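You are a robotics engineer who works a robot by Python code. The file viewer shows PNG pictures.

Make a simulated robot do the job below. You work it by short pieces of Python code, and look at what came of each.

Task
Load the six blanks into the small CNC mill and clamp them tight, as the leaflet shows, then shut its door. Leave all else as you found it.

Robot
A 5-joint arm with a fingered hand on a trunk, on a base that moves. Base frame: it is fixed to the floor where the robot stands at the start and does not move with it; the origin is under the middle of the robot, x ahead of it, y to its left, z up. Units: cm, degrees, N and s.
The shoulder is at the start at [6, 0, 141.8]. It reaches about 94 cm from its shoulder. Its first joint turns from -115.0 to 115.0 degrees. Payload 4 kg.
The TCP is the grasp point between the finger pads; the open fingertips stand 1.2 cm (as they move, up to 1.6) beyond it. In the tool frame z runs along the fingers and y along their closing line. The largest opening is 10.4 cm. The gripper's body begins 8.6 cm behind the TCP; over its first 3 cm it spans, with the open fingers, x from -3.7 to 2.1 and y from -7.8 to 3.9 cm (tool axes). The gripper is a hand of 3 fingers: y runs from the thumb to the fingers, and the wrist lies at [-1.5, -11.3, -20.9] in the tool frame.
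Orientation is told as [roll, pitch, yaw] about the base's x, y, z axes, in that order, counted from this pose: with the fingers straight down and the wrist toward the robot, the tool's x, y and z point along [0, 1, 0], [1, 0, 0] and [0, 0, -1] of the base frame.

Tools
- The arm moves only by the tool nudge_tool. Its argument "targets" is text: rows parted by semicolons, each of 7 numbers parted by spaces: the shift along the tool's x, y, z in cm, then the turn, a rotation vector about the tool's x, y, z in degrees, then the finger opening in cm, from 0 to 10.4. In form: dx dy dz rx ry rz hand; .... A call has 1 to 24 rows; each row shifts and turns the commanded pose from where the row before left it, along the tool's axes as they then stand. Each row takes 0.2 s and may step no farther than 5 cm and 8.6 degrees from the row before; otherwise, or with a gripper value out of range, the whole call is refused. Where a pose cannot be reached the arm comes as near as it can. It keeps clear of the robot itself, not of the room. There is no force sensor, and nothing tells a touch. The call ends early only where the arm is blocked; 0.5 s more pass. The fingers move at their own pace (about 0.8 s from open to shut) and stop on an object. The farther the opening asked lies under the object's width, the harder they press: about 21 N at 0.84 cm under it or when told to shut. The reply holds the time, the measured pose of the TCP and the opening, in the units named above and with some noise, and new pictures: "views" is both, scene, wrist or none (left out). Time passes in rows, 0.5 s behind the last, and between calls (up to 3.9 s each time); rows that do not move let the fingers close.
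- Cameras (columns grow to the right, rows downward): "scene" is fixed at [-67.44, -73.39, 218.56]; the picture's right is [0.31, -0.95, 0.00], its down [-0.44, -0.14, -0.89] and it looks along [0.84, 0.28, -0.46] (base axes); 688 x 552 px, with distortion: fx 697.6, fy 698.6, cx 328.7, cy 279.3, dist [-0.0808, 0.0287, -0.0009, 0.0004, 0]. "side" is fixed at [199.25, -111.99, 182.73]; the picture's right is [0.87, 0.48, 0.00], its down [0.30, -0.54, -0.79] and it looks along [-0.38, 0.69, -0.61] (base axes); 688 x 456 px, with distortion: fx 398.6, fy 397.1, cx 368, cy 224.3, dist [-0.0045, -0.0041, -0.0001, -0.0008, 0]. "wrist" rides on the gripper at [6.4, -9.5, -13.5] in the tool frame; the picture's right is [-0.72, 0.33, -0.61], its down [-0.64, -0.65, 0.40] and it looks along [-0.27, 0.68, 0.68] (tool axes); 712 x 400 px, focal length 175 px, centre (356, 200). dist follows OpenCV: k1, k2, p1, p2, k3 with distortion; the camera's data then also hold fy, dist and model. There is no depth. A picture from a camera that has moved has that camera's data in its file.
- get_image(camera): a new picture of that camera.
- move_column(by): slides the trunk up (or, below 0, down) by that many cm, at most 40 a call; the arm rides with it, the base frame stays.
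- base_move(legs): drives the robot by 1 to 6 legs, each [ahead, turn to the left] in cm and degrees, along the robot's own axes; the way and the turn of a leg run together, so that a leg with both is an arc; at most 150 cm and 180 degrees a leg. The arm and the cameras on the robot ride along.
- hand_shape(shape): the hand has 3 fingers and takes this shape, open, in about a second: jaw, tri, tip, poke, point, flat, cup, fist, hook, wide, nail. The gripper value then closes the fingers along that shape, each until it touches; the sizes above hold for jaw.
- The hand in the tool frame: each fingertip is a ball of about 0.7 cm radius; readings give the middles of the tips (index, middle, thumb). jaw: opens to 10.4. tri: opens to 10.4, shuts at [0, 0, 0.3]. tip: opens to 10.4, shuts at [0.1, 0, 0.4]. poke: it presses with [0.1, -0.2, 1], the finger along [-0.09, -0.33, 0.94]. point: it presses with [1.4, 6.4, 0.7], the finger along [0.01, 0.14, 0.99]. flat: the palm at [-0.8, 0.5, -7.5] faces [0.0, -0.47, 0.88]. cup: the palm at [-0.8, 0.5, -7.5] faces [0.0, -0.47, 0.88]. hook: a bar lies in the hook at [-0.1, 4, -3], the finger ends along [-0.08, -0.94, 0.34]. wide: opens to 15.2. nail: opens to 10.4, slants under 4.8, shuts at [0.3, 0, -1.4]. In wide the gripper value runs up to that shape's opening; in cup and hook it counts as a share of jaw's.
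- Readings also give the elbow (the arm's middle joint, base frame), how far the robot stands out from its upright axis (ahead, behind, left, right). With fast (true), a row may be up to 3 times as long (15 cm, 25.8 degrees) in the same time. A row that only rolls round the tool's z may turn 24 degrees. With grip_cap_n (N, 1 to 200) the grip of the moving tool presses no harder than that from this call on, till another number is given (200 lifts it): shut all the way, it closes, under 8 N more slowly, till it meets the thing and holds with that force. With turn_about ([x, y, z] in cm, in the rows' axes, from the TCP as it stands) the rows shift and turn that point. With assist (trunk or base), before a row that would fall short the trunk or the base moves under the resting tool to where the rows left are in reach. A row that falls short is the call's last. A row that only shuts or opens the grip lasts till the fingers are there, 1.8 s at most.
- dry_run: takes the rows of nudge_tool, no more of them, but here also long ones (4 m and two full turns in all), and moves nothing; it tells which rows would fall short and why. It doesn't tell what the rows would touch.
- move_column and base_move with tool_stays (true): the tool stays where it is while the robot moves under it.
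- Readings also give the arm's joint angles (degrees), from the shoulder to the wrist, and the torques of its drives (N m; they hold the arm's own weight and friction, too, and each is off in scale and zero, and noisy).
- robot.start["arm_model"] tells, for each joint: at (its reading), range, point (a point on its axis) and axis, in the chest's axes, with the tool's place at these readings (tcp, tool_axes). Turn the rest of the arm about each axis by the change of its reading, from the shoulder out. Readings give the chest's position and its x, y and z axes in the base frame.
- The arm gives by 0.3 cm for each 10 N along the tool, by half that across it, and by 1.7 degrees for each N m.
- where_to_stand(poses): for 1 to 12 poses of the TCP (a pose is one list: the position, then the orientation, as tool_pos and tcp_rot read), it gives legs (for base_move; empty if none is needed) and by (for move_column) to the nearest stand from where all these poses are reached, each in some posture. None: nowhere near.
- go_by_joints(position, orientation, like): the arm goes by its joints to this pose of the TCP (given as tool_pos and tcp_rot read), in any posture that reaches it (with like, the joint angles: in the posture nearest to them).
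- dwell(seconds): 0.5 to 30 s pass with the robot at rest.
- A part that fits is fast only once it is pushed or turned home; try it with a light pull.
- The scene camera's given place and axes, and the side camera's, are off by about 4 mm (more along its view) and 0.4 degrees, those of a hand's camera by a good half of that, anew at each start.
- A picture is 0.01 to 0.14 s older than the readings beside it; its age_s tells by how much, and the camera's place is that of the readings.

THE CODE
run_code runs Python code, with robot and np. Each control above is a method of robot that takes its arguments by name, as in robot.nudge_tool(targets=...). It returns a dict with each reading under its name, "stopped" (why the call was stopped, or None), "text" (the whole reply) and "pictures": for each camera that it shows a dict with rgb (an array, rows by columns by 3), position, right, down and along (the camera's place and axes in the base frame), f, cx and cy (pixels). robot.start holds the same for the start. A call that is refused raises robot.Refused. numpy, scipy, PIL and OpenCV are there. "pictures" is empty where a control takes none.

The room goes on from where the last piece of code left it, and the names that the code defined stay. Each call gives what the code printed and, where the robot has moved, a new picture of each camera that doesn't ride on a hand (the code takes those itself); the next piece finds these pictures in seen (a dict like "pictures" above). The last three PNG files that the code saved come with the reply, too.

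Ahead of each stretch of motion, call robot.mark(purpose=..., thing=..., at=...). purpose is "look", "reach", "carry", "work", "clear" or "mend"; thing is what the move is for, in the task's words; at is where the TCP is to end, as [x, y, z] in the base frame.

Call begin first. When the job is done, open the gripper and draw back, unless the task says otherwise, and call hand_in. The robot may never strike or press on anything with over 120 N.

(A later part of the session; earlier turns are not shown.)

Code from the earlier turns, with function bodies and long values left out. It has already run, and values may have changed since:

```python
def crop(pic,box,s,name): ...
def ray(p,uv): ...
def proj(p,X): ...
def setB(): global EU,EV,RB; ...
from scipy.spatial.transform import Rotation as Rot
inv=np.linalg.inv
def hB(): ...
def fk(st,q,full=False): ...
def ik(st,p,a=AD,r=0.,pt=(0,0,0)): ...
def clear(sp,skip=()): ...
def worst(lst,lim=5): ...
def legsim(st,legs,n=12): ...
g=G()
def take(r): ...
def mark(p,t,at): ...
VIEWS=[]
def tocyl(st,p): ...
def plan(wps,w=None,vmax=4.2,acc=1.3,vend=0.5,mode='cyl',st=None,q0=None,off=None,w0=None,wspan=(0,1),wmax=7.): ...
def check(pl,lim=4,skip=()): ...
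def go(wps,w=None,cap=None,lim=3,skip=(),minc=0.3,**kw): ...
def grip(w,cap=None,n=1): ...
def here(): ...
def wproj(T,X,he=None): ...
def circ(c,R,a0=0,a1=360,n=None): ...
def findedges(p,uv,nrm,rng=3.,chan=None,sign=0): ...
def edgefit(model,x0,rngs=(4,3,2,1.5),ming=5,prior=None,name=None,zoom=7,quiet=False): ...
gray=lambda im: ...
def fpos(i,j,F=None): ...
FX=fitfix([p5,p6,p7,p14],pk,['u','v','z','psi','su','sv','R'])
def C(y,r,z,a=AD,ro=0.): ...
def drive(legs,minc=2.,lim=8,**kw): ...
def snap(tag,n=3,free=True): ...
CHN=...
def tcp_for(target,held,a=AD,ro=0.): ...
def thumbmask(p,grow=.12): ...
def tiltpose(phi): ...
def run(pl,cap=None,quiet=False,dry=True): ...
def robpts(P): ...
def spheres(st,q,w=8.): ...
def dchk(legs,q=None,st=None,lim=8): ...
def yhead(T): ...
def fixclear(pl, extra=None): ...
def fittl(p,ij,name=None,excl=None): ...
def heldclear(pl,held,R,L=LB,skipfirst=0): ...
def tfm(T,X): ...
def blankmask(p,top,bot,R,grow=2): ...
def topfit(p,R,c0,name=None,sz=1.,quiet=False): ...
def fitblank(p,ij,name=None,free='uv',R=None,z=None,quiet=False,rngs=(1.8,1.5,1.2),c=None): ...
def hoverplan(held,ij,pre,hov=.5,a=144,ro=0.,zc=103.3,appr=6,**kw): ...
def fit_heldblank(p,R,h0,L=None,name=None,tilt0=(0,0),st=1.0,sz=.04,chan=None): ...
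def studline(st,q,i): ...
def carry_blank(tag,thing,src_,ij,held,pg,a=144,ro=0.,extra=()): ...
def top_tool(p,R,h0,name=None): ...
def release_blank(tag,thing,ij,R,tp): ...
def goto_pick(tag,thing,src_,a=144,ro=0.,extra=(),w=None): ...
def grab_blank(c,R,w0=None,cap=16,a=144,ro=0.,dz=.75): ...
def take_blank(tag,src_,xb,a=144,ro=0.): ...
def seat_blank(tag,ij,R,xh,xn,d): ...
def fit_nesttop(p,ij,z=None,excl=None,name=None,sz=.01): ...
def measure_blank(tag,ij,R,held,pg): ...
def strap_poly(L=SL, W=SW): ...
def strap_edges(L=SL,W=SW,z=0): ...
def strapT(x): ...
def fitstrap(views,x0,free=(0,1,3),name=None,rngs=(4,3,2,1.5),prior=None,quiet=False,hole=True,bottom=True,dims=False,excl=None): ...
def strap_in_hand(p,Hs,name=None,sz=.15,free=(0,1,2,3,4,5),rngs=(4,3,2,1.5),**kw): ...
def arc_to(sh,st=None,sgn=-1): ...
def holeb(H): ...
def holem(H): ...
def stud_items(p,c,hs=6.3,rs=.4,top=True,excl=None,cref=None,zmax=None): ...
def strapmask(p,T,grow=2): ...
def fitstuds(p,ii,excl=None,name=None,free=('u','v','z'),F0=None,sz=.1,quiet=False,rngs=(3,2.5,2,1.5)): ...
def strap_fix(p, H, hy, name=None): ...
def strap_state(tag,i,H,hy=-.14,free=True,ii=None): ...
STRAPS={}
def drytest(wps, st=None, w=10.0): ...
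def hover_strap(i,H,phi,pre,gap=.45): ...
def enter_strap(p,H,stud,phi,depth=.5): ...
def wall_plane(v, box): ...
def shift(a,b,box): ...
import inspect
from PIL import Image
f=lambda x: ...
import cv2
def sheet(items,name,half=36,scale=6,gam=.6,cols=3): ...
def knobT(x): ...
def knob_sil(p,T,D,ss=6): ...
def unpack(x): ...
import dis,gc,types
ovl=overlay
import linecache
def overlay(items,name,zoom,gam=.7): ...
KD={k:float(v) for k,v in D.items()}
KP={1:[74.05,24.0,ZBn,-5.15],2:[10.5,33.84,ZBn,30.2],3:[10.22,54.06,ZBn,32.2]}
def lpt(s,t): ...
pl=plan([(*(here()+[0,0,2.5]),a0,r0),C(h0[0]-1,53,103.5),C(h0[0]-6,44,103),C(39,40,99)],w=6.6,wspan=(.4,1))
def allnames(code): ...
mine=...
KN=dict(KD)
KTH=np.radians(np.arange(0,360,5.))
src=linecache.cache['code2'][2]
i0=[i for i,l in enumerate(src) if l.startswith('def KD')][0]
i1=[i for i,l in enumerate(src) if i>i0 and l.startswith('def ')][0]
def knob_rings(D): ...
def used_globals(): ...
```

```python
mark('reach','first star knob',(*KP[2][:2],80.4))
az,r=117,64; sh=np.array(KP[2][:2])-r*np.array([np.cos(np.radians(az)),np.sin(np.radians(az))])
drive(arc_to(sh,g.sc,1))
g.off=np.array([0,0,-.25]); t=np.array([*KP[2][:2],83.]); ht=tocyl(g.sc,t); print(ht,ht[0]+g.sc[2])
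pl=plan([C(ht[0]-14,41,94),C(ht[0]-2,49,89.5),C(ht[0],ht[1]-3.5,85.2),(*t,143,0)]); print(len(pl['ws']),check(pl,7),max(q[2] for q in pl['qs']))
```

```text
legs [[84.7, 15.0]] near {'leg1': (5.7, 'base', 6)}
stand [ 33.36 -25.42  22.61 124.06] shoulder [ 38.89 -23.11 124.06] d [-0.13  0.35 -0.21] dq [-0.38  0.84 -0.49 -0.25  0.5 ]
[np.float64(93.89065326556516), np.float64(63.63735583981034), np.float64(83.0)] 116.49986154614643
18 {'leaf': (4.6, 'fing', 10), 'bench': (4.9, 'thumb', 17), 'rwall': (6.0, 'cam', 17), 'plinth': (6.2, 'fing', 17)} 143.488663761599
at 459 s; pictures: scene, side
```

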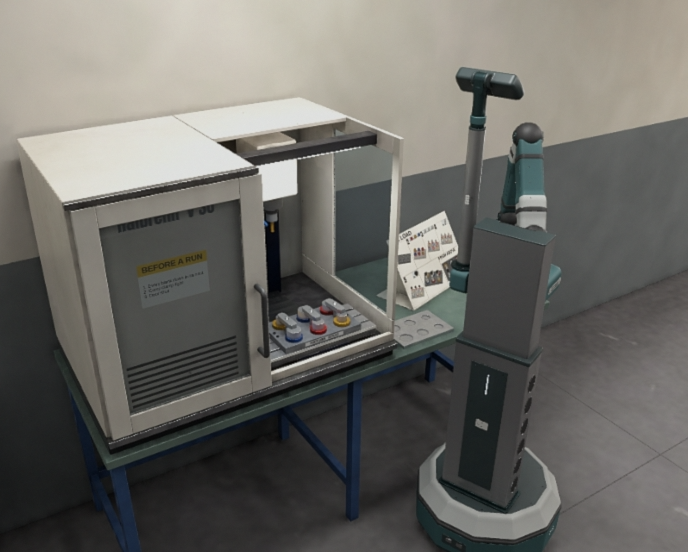

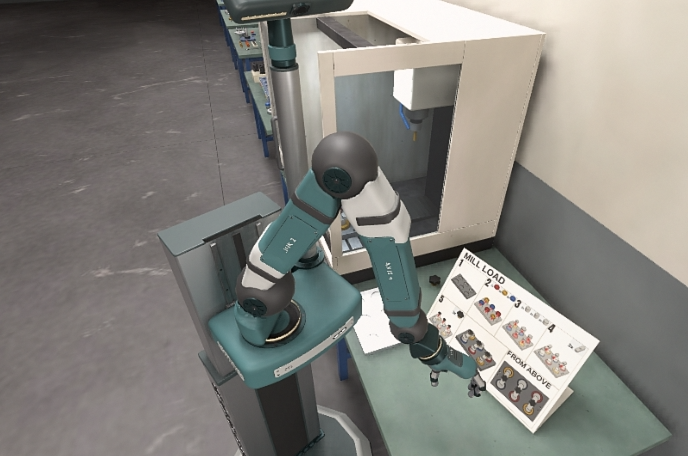

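```python
def fitknob(p,x0,free=(0,1,3),name=None,prior=None,excl=None,its=((5,4,3),(3,2),(2,1.5)),quiet=False,extra=None):
    x=np.array(list(x0)+[0,0][:6-len(x0)],float); free=list(free); p['mask']=thumbmask(p); rs=knob_rings(KN); o=dict(ming=4)
    if excl is not None: o['excl']=excl
    for n_,rg in enumerate(its):
        sel=knob_sil(p,knobT(x),KN); last=n_==len(its)-1
        def mk(y):
            z=x.copy(); z[free]=y; T=knobT(z); return [(p,tfm(T,rs[r_][idx]),o) for r_,idx in sel]
        x[free]=edgefit(mk,x[free],rngs=rg,prior=prior,name=name if last else None,zoom=8,quiet=quiet or not last)
    p.pop('mask'); return x
run(pl); p=snap('k2 hover'); xk=fitknob(p,KP[2],name='a.png'); print((inv(p['T'])@knobT(xk))[:3,3])
```

```text
rows 18 t 463.2 tcp [10.49 33.89 83.21] err [-0.01  0.05 -0.04] zs 124.15 w 6.65 tau [ -0.09 -15.12  -4.72  -0.8    0.  ]
snap 134 k2 hover tcp [10.38 33.85 83.18] off [-0.12  0.01 -0.07] (z pic 83.17 read 83.21 cmd 83.25) tilt [-0.18  0.01] yhead 114.8
fit [10.57 33.79 29.98] sd [0.01 0.01 0.64] n [10, 3, 4, 34, 4, 7, 11, 12, 3] med 0.25
[-0.16 -0.15  5.13]
at 463 s; pictures: scene, side, a.png
```

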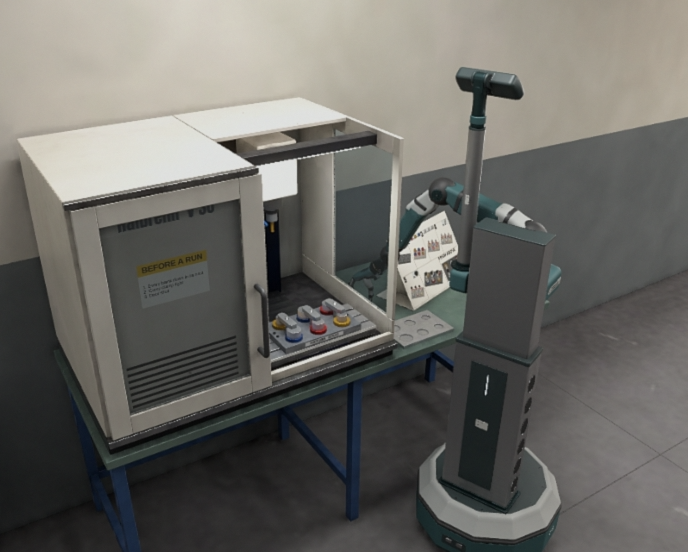

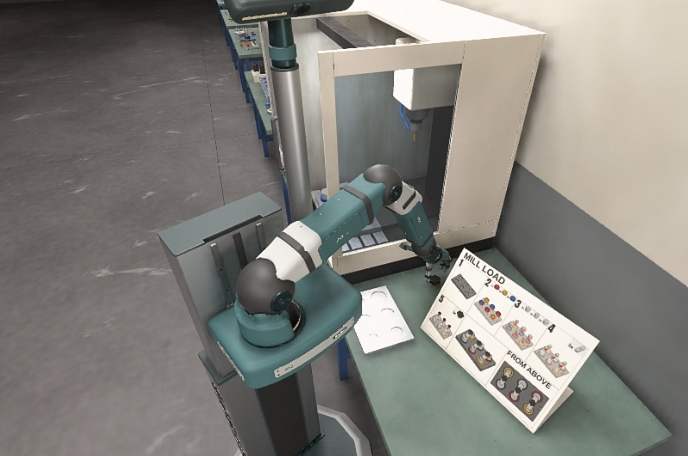

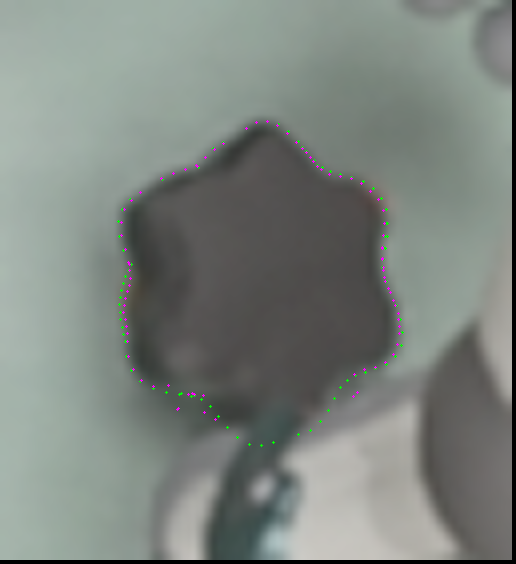

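```python
t=tcp_for([xk[0],xk[1],80.27],[-.15,-.15,0],143.,0.)
go([(*t,143.,0.)],w=5.6,mode='lin',skip=('bench',),vmax=1.,vend=.4)
p=snap('k2 down'); xk2=fitknob(p,xk,name='a.png'); print((inv(p['T'])@knobT(xk2))[:3,3])
grip(2.4,14); p=snap('k2 gripped'); xk3=fitknob(p,xk2,name='b.png'); print((inv(p['T'])@knobT(xk3))[:3,3]); crop(p,(290,170,420,300),7,'c.png')
```

```text
rows 4 t 464.4 tcp [10.52 33.9  80.27] err [ 0.03  0.05 -0.07] zs 124.15 w 5.67 tau [ -0.45 -14.99  -4.58  -0.81   0.  ]
snap 135 k2 down tcp [10.41 34.02 80.26] off [-0.09  0.17 -0.07] (z pic 80.24 read 80.27 cmd 80.34) tilt [-0.21 -0.  ] yhead 114.8
fit [10.6  33.83 29.95] sd [0.01 0.01 0.94] n [2, 4, 3, 15, 3, 6, 3, 2, 18, 9] med 0.22
[-0.1  -0.25  2.21]
grip w 3.49 tips [[0.52, 2.28, 0.4], [-1.08, 2.43, 0.46], [0.01, -2.56, 0.3]] tcp [10.52 33.88 80.27] err [ 0.02  0.04 -0.07] tau [ -0.44 -15.11  -5.07  -0.75   0.02] None
snap 136 k2 gripped tcp [10.42 34.01 80.26] off [-0.08  0.16 -0.07] (z pic 80.25 read 80.27 cmd 80.34) tilt [-0.22  0.02] yhead 114.8
fit [10.53 34.02 29.64] sd [0.01 0.01 0.91] n [0, 5, 3, 14, 3, 6, 0, 17] med 0.18
[-0.11 -0.04  2.21]
at 466 s; pictures: scene, side, a.png, b.png, c.png
```

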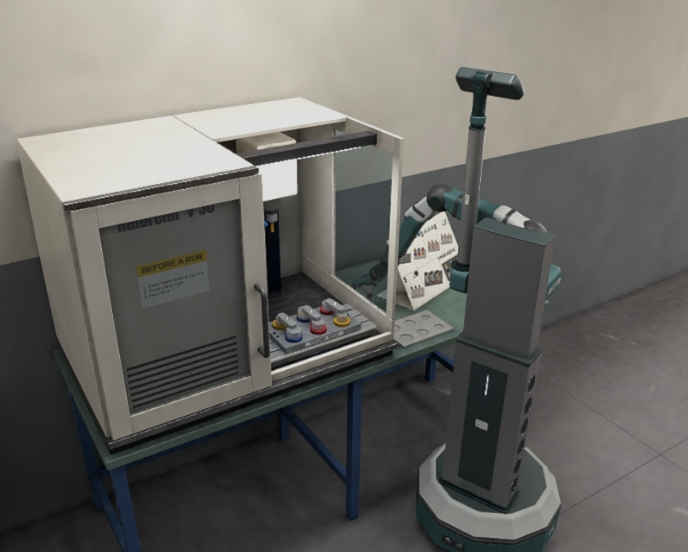

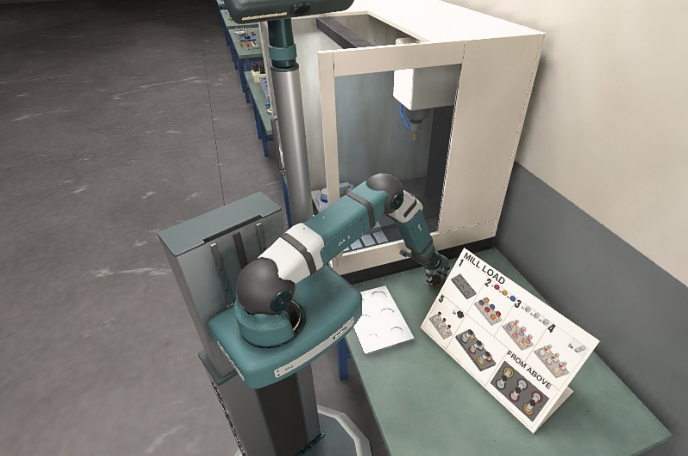

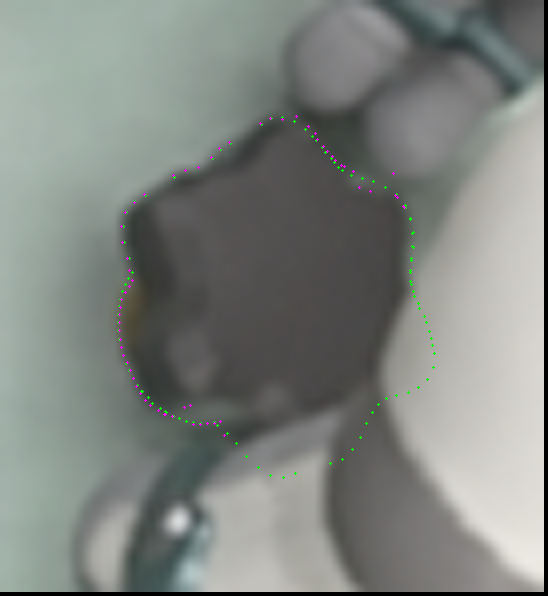

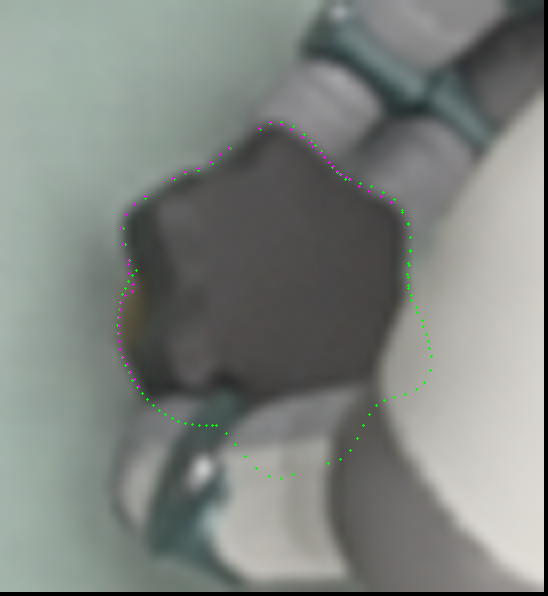

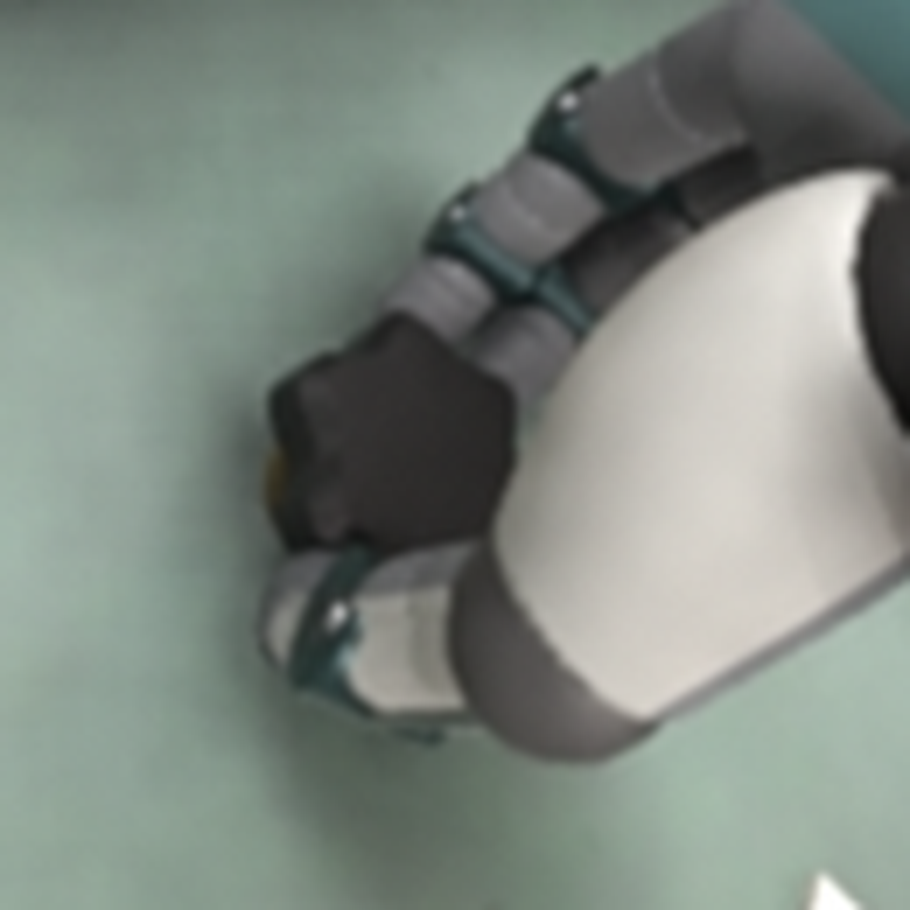

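```python
HK=inv(p['T'])@knobT(xk3); g.hold=3.5; print(HK)
for sh in ((-24,-44),(-20,-44),(-27,-44),(-22,-40)):
    legs=arc_to(sh,g.sc,-1); st=legsim(g.sc,legs)[-1]; print(sh,np.round(legs,1),st,dchk(legs,ik(g.sc,np.array(C(39,40,99)[:3])),lim=7))
    for i in (-1,0,1):
        o=[]
        for phi in (-28,0,28):
            a,ro=tiltpose(phi) if phi else (143.,0.); q=ik(st,fpos(i,0)+[0,0,7.],a,ro,pt=(-.11,-.04,.35)); o.append((round(q[0]),round(q[2]),round(q[3]),round(yhead(fk(st,q))),worst([clear(spheres(st,q,6))],6)))
        print('   ',i,o)
```

```text
[[-1.    0.08  0.   -0.11]
 [ 0.08  1.    0.   -0.04]
 [-0.    0.   -1.    2.21]
 [ 0.    0.    0.    1.  ]]
(-24, -44) [[-66.4 -10.3]] [-29.86 -45.27  12.27 124.06] {'leg1': (5.6, 'base', 5)}
    -1 [(-90, 116, -18, 134, {}), (-87, 111, -5, 99, {}), (-85, 119, -22, 65, {})]
    0 [(-80, 118, -19, 125, {}), (-77, 113, -6, 90, {}), (-75, 121, -23, 56, {})]
    1 [(-71, 117, -19, 115, {}), (-68, 111, -5, 80, {}), (-65, 119, -22, 46, {})]
(-20, -44) [[-62.5  -7.6]] [-25.8  -45.55  14.98 124.06] {'leg1': (5.8, 'base', 5)}
    -1 [(-91, 114, -17, 138, {}), (-88, 109, -4, 103, {}), (-86, 117, -21, 69, {})]
    0 [(-82, 118, -19, 129, {}), (-79, 112, -6, 94, {}), (-77, 120, -22, 60, {})]
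    1 [(-72, 118, -19, 119, {}), (-69, 112, -6, 84, {}), (-67, 120, -22, 50, {'post': (5.6, 'roll', 0)})]
(-27, -44) [[-69.2 -12.1]] [-32.9  -45.09  10.46 124.06] {'leg1': (5.6, 'base', 5)}
    -1 [(-89, 117, -19, 131, {}), (-86, 112, -5, 96, {}), (-84, 120, -22, 62, {})]
    0 [(-79, 118, -19, 121, {}), (-76, 112, -6, 87, {}), (-74, 121, -23, 53, {})]
    1 [(-69, 116, -18, 112, {}), (-66, 110, -4, 77, {}), (-64, 118, -21, 43, {})]
(-22, -40) [[-63.4 -17.5]] [-27.98 -40.53   5.08 124.06] {'leg1': (4.6, 'base', 6)}
    -1 [(-100, 123, -22, 137, {}), (-97, 118, -9, 102, {}), (-95, 126, -26, 68, {})]
    0 [(-90, 126, -24, 127, {}), (-87, 121, -10, 92, {}), (-84, 128, -27, 58, {})]
    1 [(-79, 125, -23, 116, {}), (-76, 120, -10, 81, {}), (-74, 128, -27, 47, {'post': (6.0, 'roll', 0)})]
at 466 s; pictures: none, as the robot has not moved
```

```python
mark('carry','first star knob',fpos(-1,0)+[0,0,8.2])
h0=tocyl(g.sc,here())
pl=plan([C(h0[0],h0[1]-.2,83),C(h0[0],h0[1]-4,87),C(h0[0]-2,49,93),C(h0[0]-14,41,99),C(39,40,103)],acc=1.); print(len(pl['ws']),check(pl,7),max(q[2] for q in pl['qs']))
assert max(q[2] for q in pl['qs'])<146.5
run(pl); p=snap('k2 lifted'); print(g.tips.tolist())
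def knob_in_hand(p,HK,name=None,sz=.03,st=1.5):
    T=p['T']@HK; hd=np.degrees(np.arctan2(T[1,0],T[0,0])); rv=(Rot.from_matrix(T[:3,:3])*Rot.from_euler('z',-hd,degrees=True)).as_rotvec(degrees=True)
    x0=np.array([*T[:3,3],hd,rv[0],rv[1]]); sg=np.array([1,1,sz,20,st,st])
    x=fitknob(p,x0,free=range(6),name=name,prior=lambda y:(y-x0)/sg*.4,its=((3,2),(2,1.5))); H=inv(p['T'])@knobT(x); print('in hand',H[:3,3],'axis',H[:2,2]*57.3); return x,H
xk,HK1=knob_in_hand(p,HK,'a.png')
```

```text
20 {'bench': (3.0, 'thumb', 0), 'rwall': (6.0, 'cam', 0), 'plinth': (6.4, 'fing', 0), 'leaf': (5.5, 'roll', 1)} 144.1310190292927
rows 20 t 470.0 tcp [ 58.02  11.85 102.9 ] err [ 0.03 -0.07 -0.17] zs 124.15 w 3.39 tau [ 0.01 -7.46 -4.34 -0.72 -0.03]
snap 137 k2 lifted tcp [ 57.95  11.97 102.93] off [-0.04  0.05 -0.14] (z pic 102.89 read 102.90 cmd 103.07) tilt [-0.33  0.2 ] yhead 59.2
[[0.52, 2.28, 0.4], [-1.12, 2.34, 0.44], [0.09, -2.57, 0.35]]
fit [ 58.24  11.7  100.72 -31.1   -5.07  -6.29] sd [0.04 0.05 0.03 1.04 1.42 0.87] n [0, 6, 6, 0, 15, 8, 3, 0, 8, 0] med 0.18
in hand [-0.4  -0.08  2.21] axis [8.36 1.13]
at 470 s; pictures: scene, side, a.png
```

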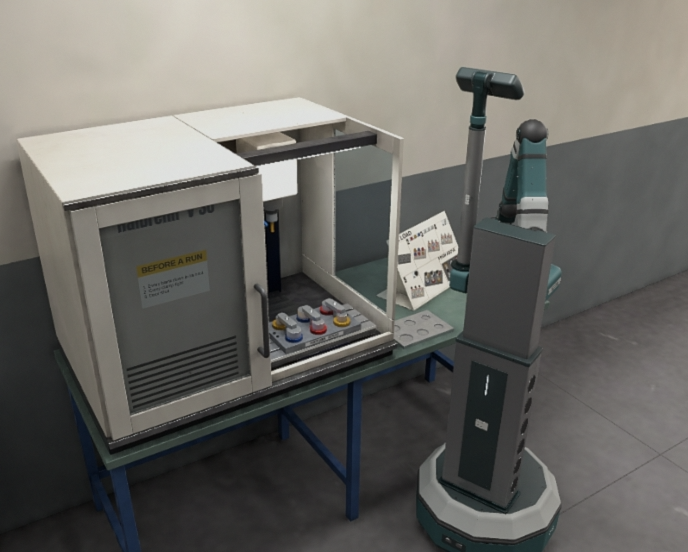

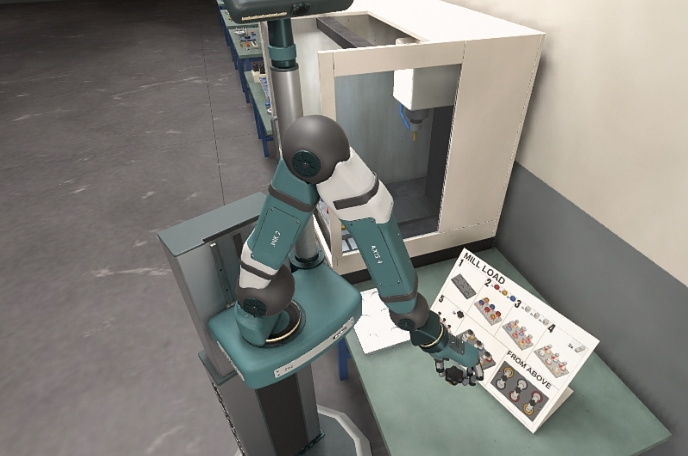

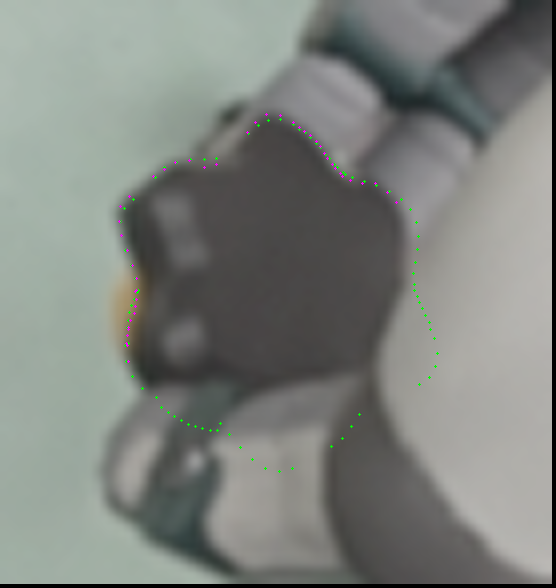

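```python
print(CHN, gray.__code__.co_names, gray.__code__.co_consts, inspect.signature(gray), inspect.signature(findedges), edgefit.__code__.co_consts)
def knob_curves(p,T):
    rs=knob_rings(KN); return [(tfm(T,rs[r_][idx]),(0,255,0)) for r_,idx in knob_sil(p,T,KN)]
ovl(VIEWS[136],knob_curves(VIEWS[136],VIEWS[136]['T']@HK),(310,200,390,280),11,'a.png',.7)
ovl(p,knob_curves(p,p['T']@HK),(310,200,390,280),11,'b.png',.7)
```

```text
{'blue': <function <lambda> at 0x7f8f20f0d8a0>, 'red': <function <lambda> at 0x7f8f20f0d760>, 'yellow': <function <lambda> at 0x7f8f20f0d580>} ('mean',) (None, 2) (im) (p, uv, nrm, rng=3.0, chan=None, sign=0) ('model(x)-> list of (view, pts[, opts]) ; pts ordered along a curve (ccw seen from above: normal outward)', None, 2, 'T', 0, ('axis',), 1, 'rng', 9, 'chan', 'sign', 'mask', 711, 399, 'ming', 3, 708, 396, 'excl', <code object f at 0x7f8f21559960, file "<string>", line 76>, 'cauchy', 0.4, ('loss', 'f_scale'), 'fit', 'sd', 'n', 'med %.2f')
at 470 s; pictures: a.png, b.png
```

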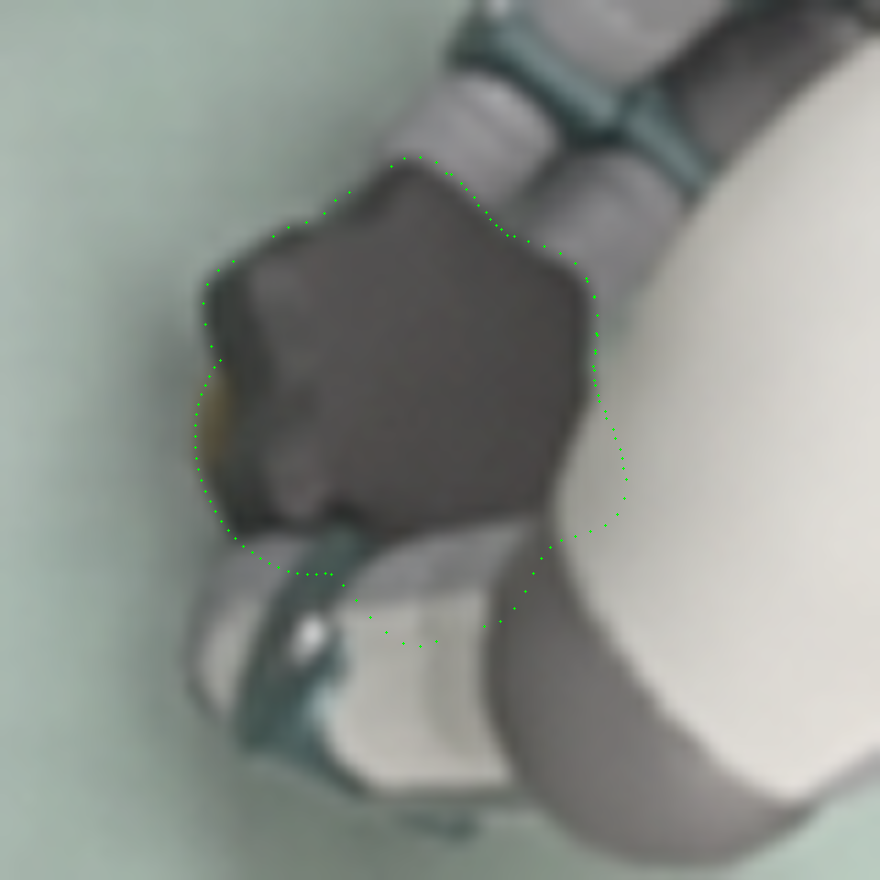

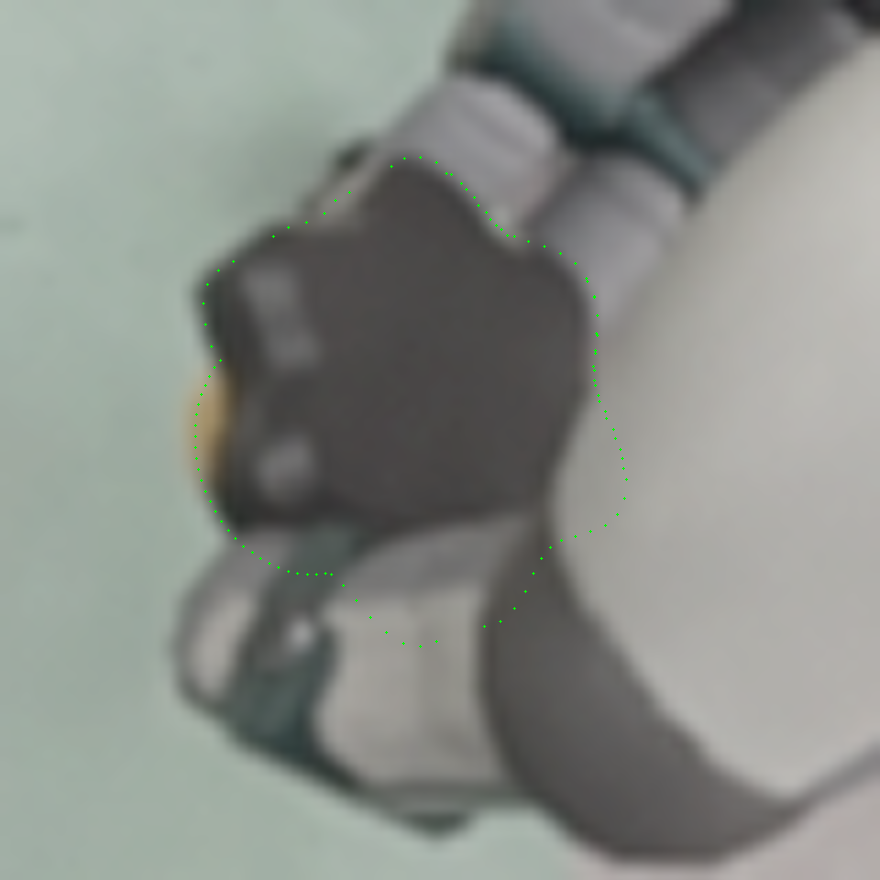

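```python
def fitknob(p,x0,free=(0,1,3),name=None,prior=None,excl=None,its=((5,4,3),(3,2),(2,1.5)),quiet=False,hub=True):
    x=np.array(list(x0)+[0,0][:6-len(x0)],float); free=list(free); p['mask']=thumbmask(p); rs=knob_rings(KN); o=dict(ming=4)
    if excl is not None: o['excl']=excl
    oh=dict(o,chan=lambda im:im[...,2],rng=1.2)
    for n_,rg in enumerate(its):
        sel=[s for s in knob_sil(p,knobT(x),KN) if s[0]<4 or (hub and n_==len(its)-1)]; last=n_==len(its)-1
        def mk(y):
            z=x.copy(); z[free]=y; T=knobT(z); return [(p,tfm(T,rs[r_][idx]),oh if r_==4 else o) for r_,idx in sel]
        x[free]=edgefit(mk,x[free],rngs=rg,prior=prior,name=name if last else None,zoom=8,quiet=quiet or not last)
    p.pop('mask'); return x
xk,HK1=knob_in_hand(p,HK,None,st=.7)
drive(arc_to((-24,-44),g.sc,-1))
g.off=np.array([-.15,.15,-.15]); stud=fpos(-1,0)+[0,0,FX['hs']]; t=tcp_for(stud+[0,0,2.2],HK1[:3,3],143.,0.); ht=tocyl(g.sc,t); print(t,ht)
pl=plan([C(ht[0]-22,42,105),C(ht[0]-5,48,105),C(ht[0],ht[1]-2.5,104),(*t,143.,0.)],acc=1.); print(len(pl['ws']),check(pl,7,('plate',)),fixclear(pl),max(q[2] for q in pl['qs']))
```

```text
fit [ 58.01  11.84 100.71 -29.3   -0.3   -1.46] sd [0.05 0.03 0.03 1.34 0.83 1.34] n [2, 5, 14, 4, 0, 0, 3, 6, 0, 15] med 0.20
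in hand [-0.13 -0.08  2.22] axis [ 1.79 -0.49]
legs [[-66.4, -10.3]] near {'leg1': (5.6, 'base', 5)}
stand [-28.77 -45.67  13.2  124.17] shoulder [-22.93 -44.3  124.17] d [-0.04  0.16 -0.31] dq [-0.26  0.69 -0.33 -0.46  0.4 ]
[-34.9   11.96 103.06] [np.float64(88.81379690485414), np.float64(57.51932518059046), np.float64(103.06204227777371)]
16 {'rwall': (4.2, 'fing', 3), 'post': (2.7, 'fing', 3)} (4.27, 'fing', -1, 15) 144.1310190292927
at 474 s; pictures: scene, side
```

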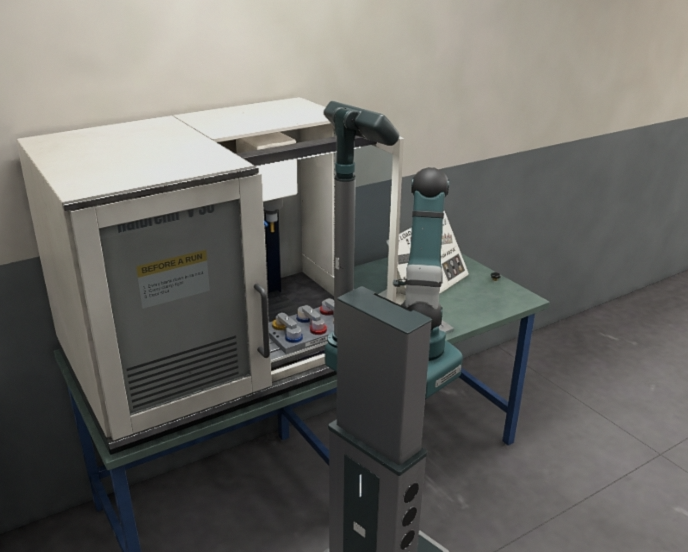

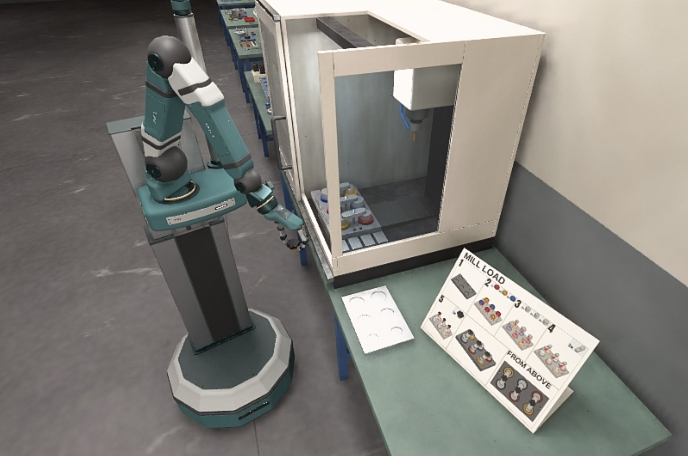

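```python
pl=plan([C(58,39.7,103.5),C(ht[0]-16,42.5,104.7),C(ht[0]-4,49,105),C(ht[0],ht[1]-2.5,104),(*t,143.,0.)],acc=1.); c=check(pl,7,('plate',)); print(len(pl['ws']),c,fixclear(pl),max(q[2] for q in pl['qs']))
assert min(v[0] for v in c.values())>3.5
run(pl); p=snap('k2 hover stud'); xk,HK1=knob_in_hand(p,HK1,'a.png',st=.5)
def fixcurves(F):
    cs=[]
    for i in (-1,0,1):
        s=fpos(i,0,F); cs+=[(circ(s+[0,0,F['hs']],.485,0,360,24),(255,0,0)),(circ([s[0],s[1],F['z']+4.93],.62,0,360,24),(0,255,0))]
        T=STRAPS[SK[i]].copy(); T[:2,3]=s[:2]; T[2,3]=F['z']+4.93; cs+=[(tfm(T,e),(0,255,255)) for e in strap_edges()]
    return cs
print({k:v[:3,3] for k,v in STRAPS.items()})
SK={i:min(STRAPS,key=lambda k:abs(STRAPS[k][0,3]-fpos(i,0)[0])) for i in (-1,0,1)}
ovl(p,fixcurves(FX),(260,190,440,380),6,'b.png')
```

```text
16 {'rwall': (5.0, 'fing', 3), 'post': (3.4, 'fing', 3)} (4.27, 'fing', -1, 15) 144.64923099324676
Traceback (most recent call last):
  File "code213", line 2, in <module>
    assert min(v[0] for v in c.values())>3.5
           ^^^^^^^^^^^^^^^^^^^^^^^^^^^^^^^^^
AssertionError
at 474 s; pictures: none, as the robot has not moved
```

```python
run(pl); p=snap('k2 hover stud'); xk,HK1=knob_in_hand(p,HK1,'a.png',st=.5)
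def fixcurves(F):
    cs=[]
    for i in (-1,0,1):
        s=fpos(i,0,F); cs+=[(circ(s+[0,0,F['hs']],.485,0,360,24),(255,0,0)),(circ([s[0],s[1],F['z']+4.93],.62,0,360,24),(0,255,0))]
        T=STRAPS[SK[i]].copy(); T[:2,3]=s[:2]; T[2,3]=F['z']+4.93; cs+=[(tfm(T,e),(0,255,255)) for e in strap_edges()]
    return cs
print({k:v[:3,3] for k,v in STRAPS.items()})
SK={i:min(STRAPS,key=lambda k:abs(STRAPS[k][0,3]-fpos(i,0)[0])) for i in (-1,0,1)}
ovl(p,fixcurves(FX),(260,190,440,380),6,'b.png'); ovl(p,[],(260,190,440,380),6,'c.png')
```

```text
rows 16 t 477.4 tcp [-34.68  11.88 102.89] err [ 0.07  0.08 -0.32] zs 124.17 w 3.4 tau [ -0.76 -12.16  -5.88  -0.87   0.06]
snap 138 k2 hover stud tcp [-34.79  11.97 102.99] off [-0.04  0.16 -0.22] (z pic 102.92 read 102.89 cmd 103.21) tilt [-0.25  0.15] yhead 100.0
fit [-34.61  11.98 100.75  14.2    0.95  -1.78] sd [0.02 0.04 0.05 1.06 0.48 0.72] n [0, 5, 4, 0, 14, 3, 7, 0, 0, 16] med 0.19
in hand [-0.19 -0.03  2.24] axis [ 2.14 -0.43]
{1: array([-15.5 ,  12.05,  97.55]), 0: array([-25.05,  11.95,  97.55]), -1: array([-34.63,  11.77,  97.5 ])}
at 477 s; pictures: scene, side, a.png, b.png, c.png
```

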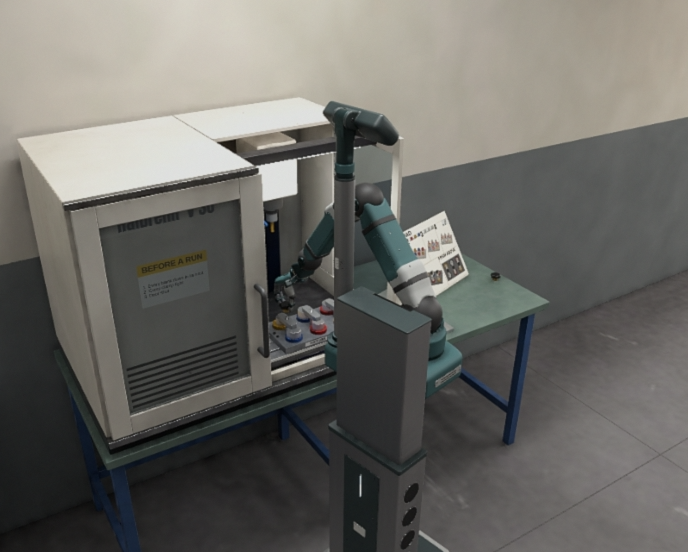

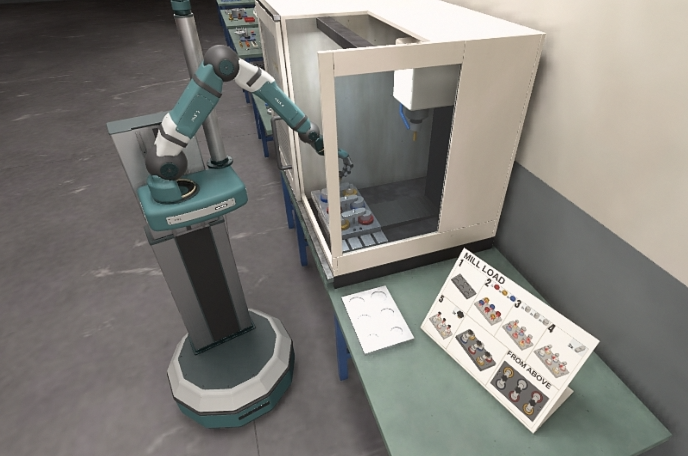

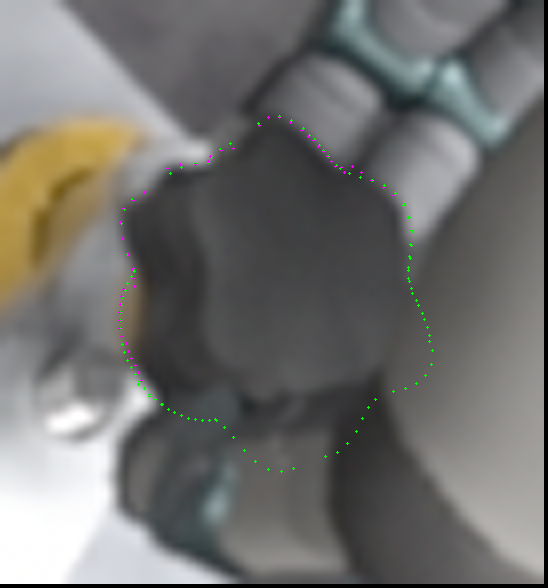

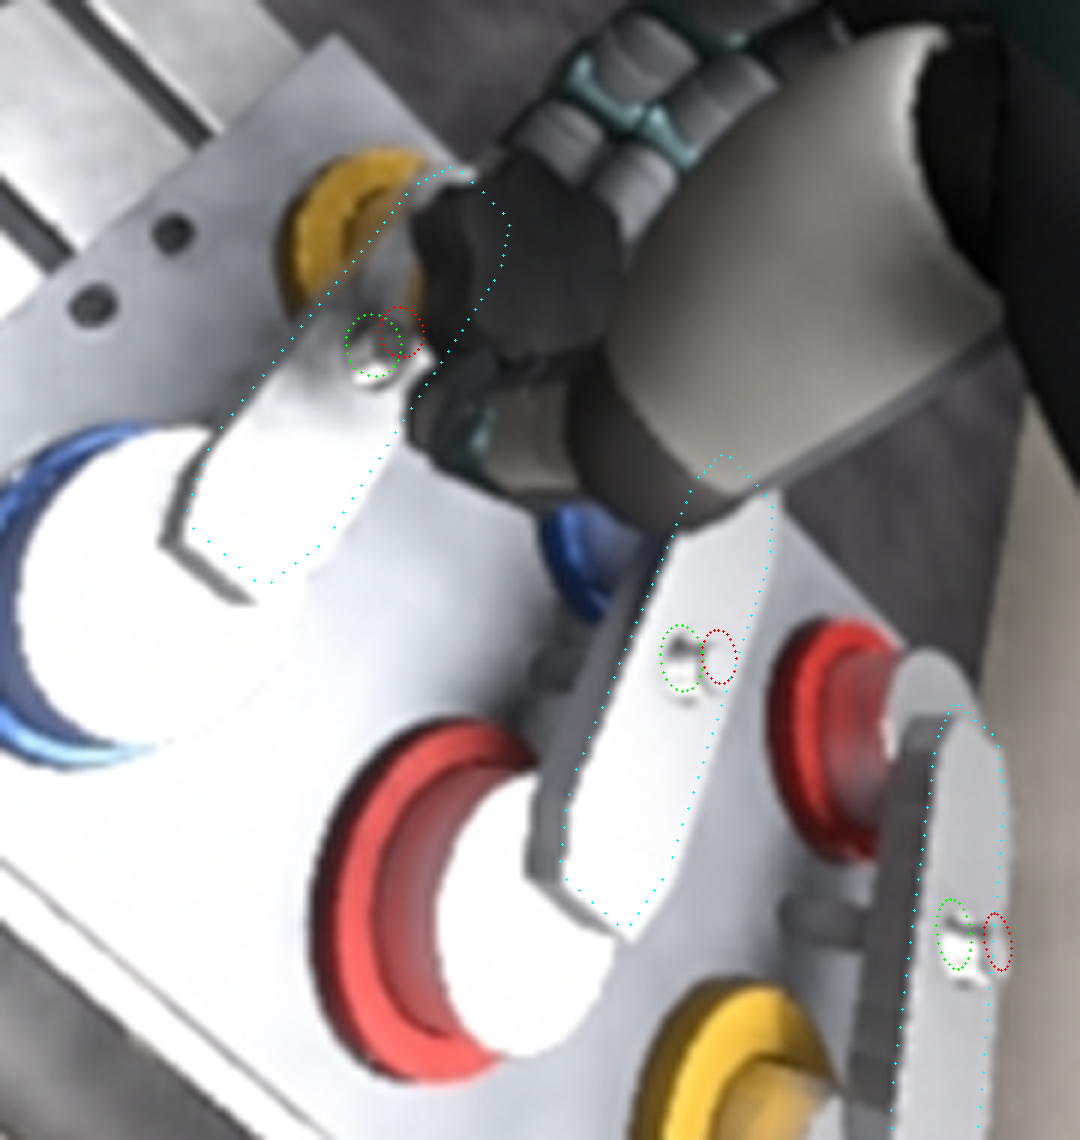

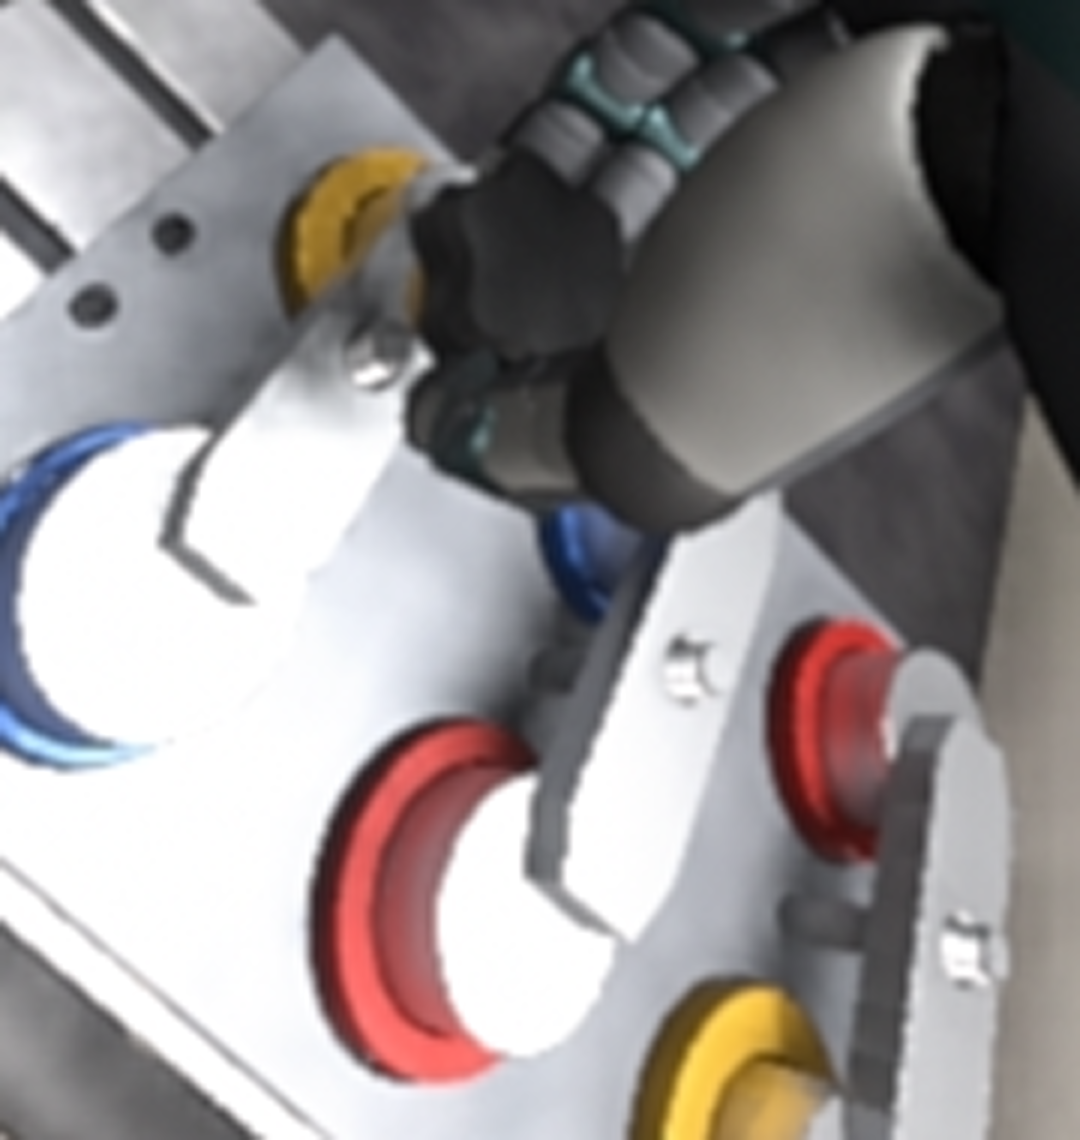

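```python
pa=snap('k2 hover stud b',n=8)
def studsheet(p,F,name,ii=(-1,0,1),half=12,scale=20):
    top=[];bot=[]
    for i in ii:
        s=fpos(i,0,F); uv=np.array(wproj(p['T'],s+[0,0,5.5])).ravel().round().astype(int); box=(uv[0]-half,uv[1]-half,uv[0]+half,uv[1]+half)
        ovl(p,[(circ(s+[0,0,F['hs']],.485,0,360,40),(255,0,0)),(circ(s+[0,0,4.93],.485,0,360,40),(0,160,255)),(circ(s+[0,0,4.93],.62,0,360,40),(0,255,0))],box,scale,'t.png',1.5); top.append(np.array(Image.open('t.png')))
        ovl(p,[],box,scale,'t.png',1.5); bot.append(np.array(Image.open('t.png')))
    Image.fromarray(np.vstack([np.hstack(top),np.hstack(bot)])).save(name); import os; os.remove('t.png')
F1=dict(FX,u=FX['u']+.14,v=FX['v']-.16); studsheet(pa,F1,'a.png')
```

```text
snap 139 k2 hover stud b tcp [-34.79  11.97 102.99] off [-0.04  0.16 -0.22] (z pic 102.92 read 102.89 cmd 103.21) tilt [-0.25  0.15] yhead 100.0
at 477 s; pictures: a.png
```

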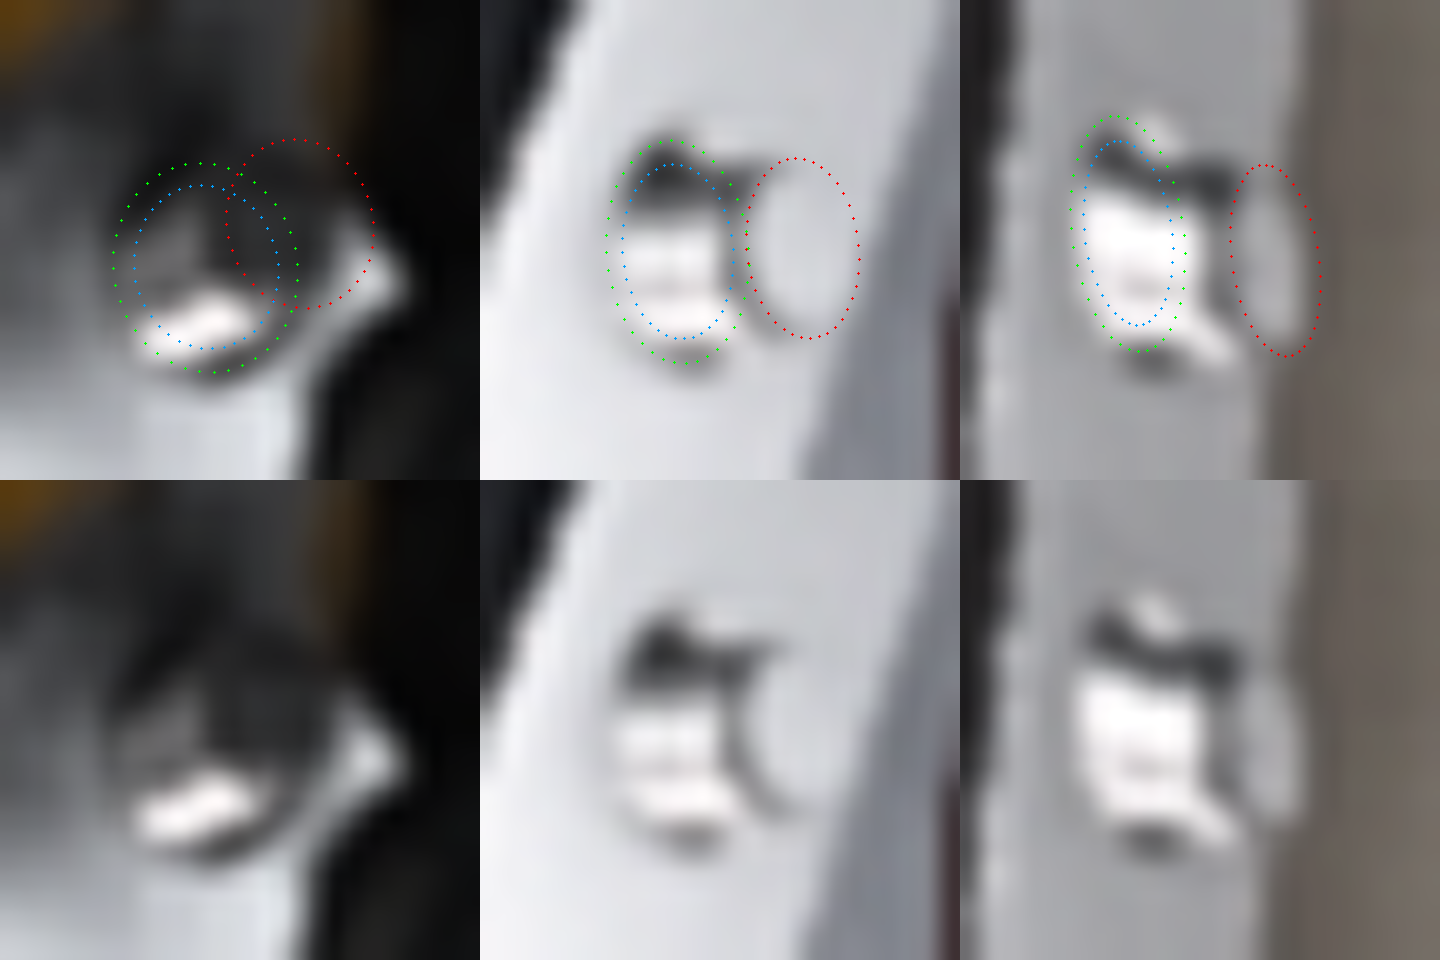

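```python
def knobmask(p,T,grow=3):
    m=np.zeros((400,712),np.uint8); P=np.vstack([np.array(wproj(p['T'],tfm(T,r_))) for r_ in knob_rings(KN)]); cv2.fillConvexPoly(m,cv2.convexHull(np.round(P).astype(np.int32)),1)
    return cv2.dilate(m,np.ones((2*grow+1,)*2,np.uint8))>0
def strapsfit(p,X0,km,free=(0,1),name=None):
    out={}
    for i,x0 in X0.items(): out[i]=fitstrap([p],x0[:6],free=free,hole=False,excl=km,quiet=True,rngs=(3,2,1.5),name=name if i==min(X0) else None)[:6]
    return out
studL=fpos(-1,0)+[.12,-.21,FX['hs']]
HKm=HK1.copy(); HKm[:3,3]=[-.15,-.05,2.22]
km=knobmask(pa,pa['T']@HKm)
SX={i:np.array([*fpos(i,0,F1)[:2],97.5,yhead(STRAPS[i]),0,0]) for i in (-1,0,1)}
SX=strapsfit(pa,SX,km,(0,1,3),'a.png'); print(SX)
mark('work','first star knob onto the left stud',studL+[0,0,1.5])
t=tcp_for(studL+[0,0,.35],HKm[:3,3],143.,0.); go([(*(t+[0,0,.6]),143.,0.),(*t,143.,0.)],mode='lin',skip=('plate',),vmax=.7,vend=.3)
p=snap('k2 low',n=6); S2=strapsfit(p,SX,knobmask(p,p['T']@HKm),name='b.png'); print({i:S2[i][:2]-SX[i][:2] for i in SX}); print('hub - stud',(p['T']@HKm)[:3,3]-studL)
studsheet(p,F1,'c.png')
```

```text
{-1: array([-34.57,  11.67,  97.5 ,  92.68,   0.  ,   0.  ]), 0: array([-24.93,  11.88,  97.5 ,  91.72,   0.  ,   0.  ]), 1: array([-15.26,  11.88,  97.5 ,  96.01,   0.  ,   0.  ])}
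rows 3 t 478.5 tcp [-34.79  11.75 101.13] err [-0.04  0.2  -0.3 ] zs 124.17 w 3.45 tau [ -0.21 -12.12  -5.65  -0.9   -0.02]
snap 140 k2 low tcp [-34.86  11.82 101.18] off [-0.1   0.27 -0.24] (z pic 101.06 read 101.13 cmd 101.43) tilt [-0.05  0.19] yhead 100.4
{-1: array([0.03, 0.16]), 0: array([0.06, 0.16]), 1: array([0.07, 0.22])}
hub - stud [-0.06  0.12  0.32]
at 478 s; pictures: scene, side, a.png, b.png, c.png
```

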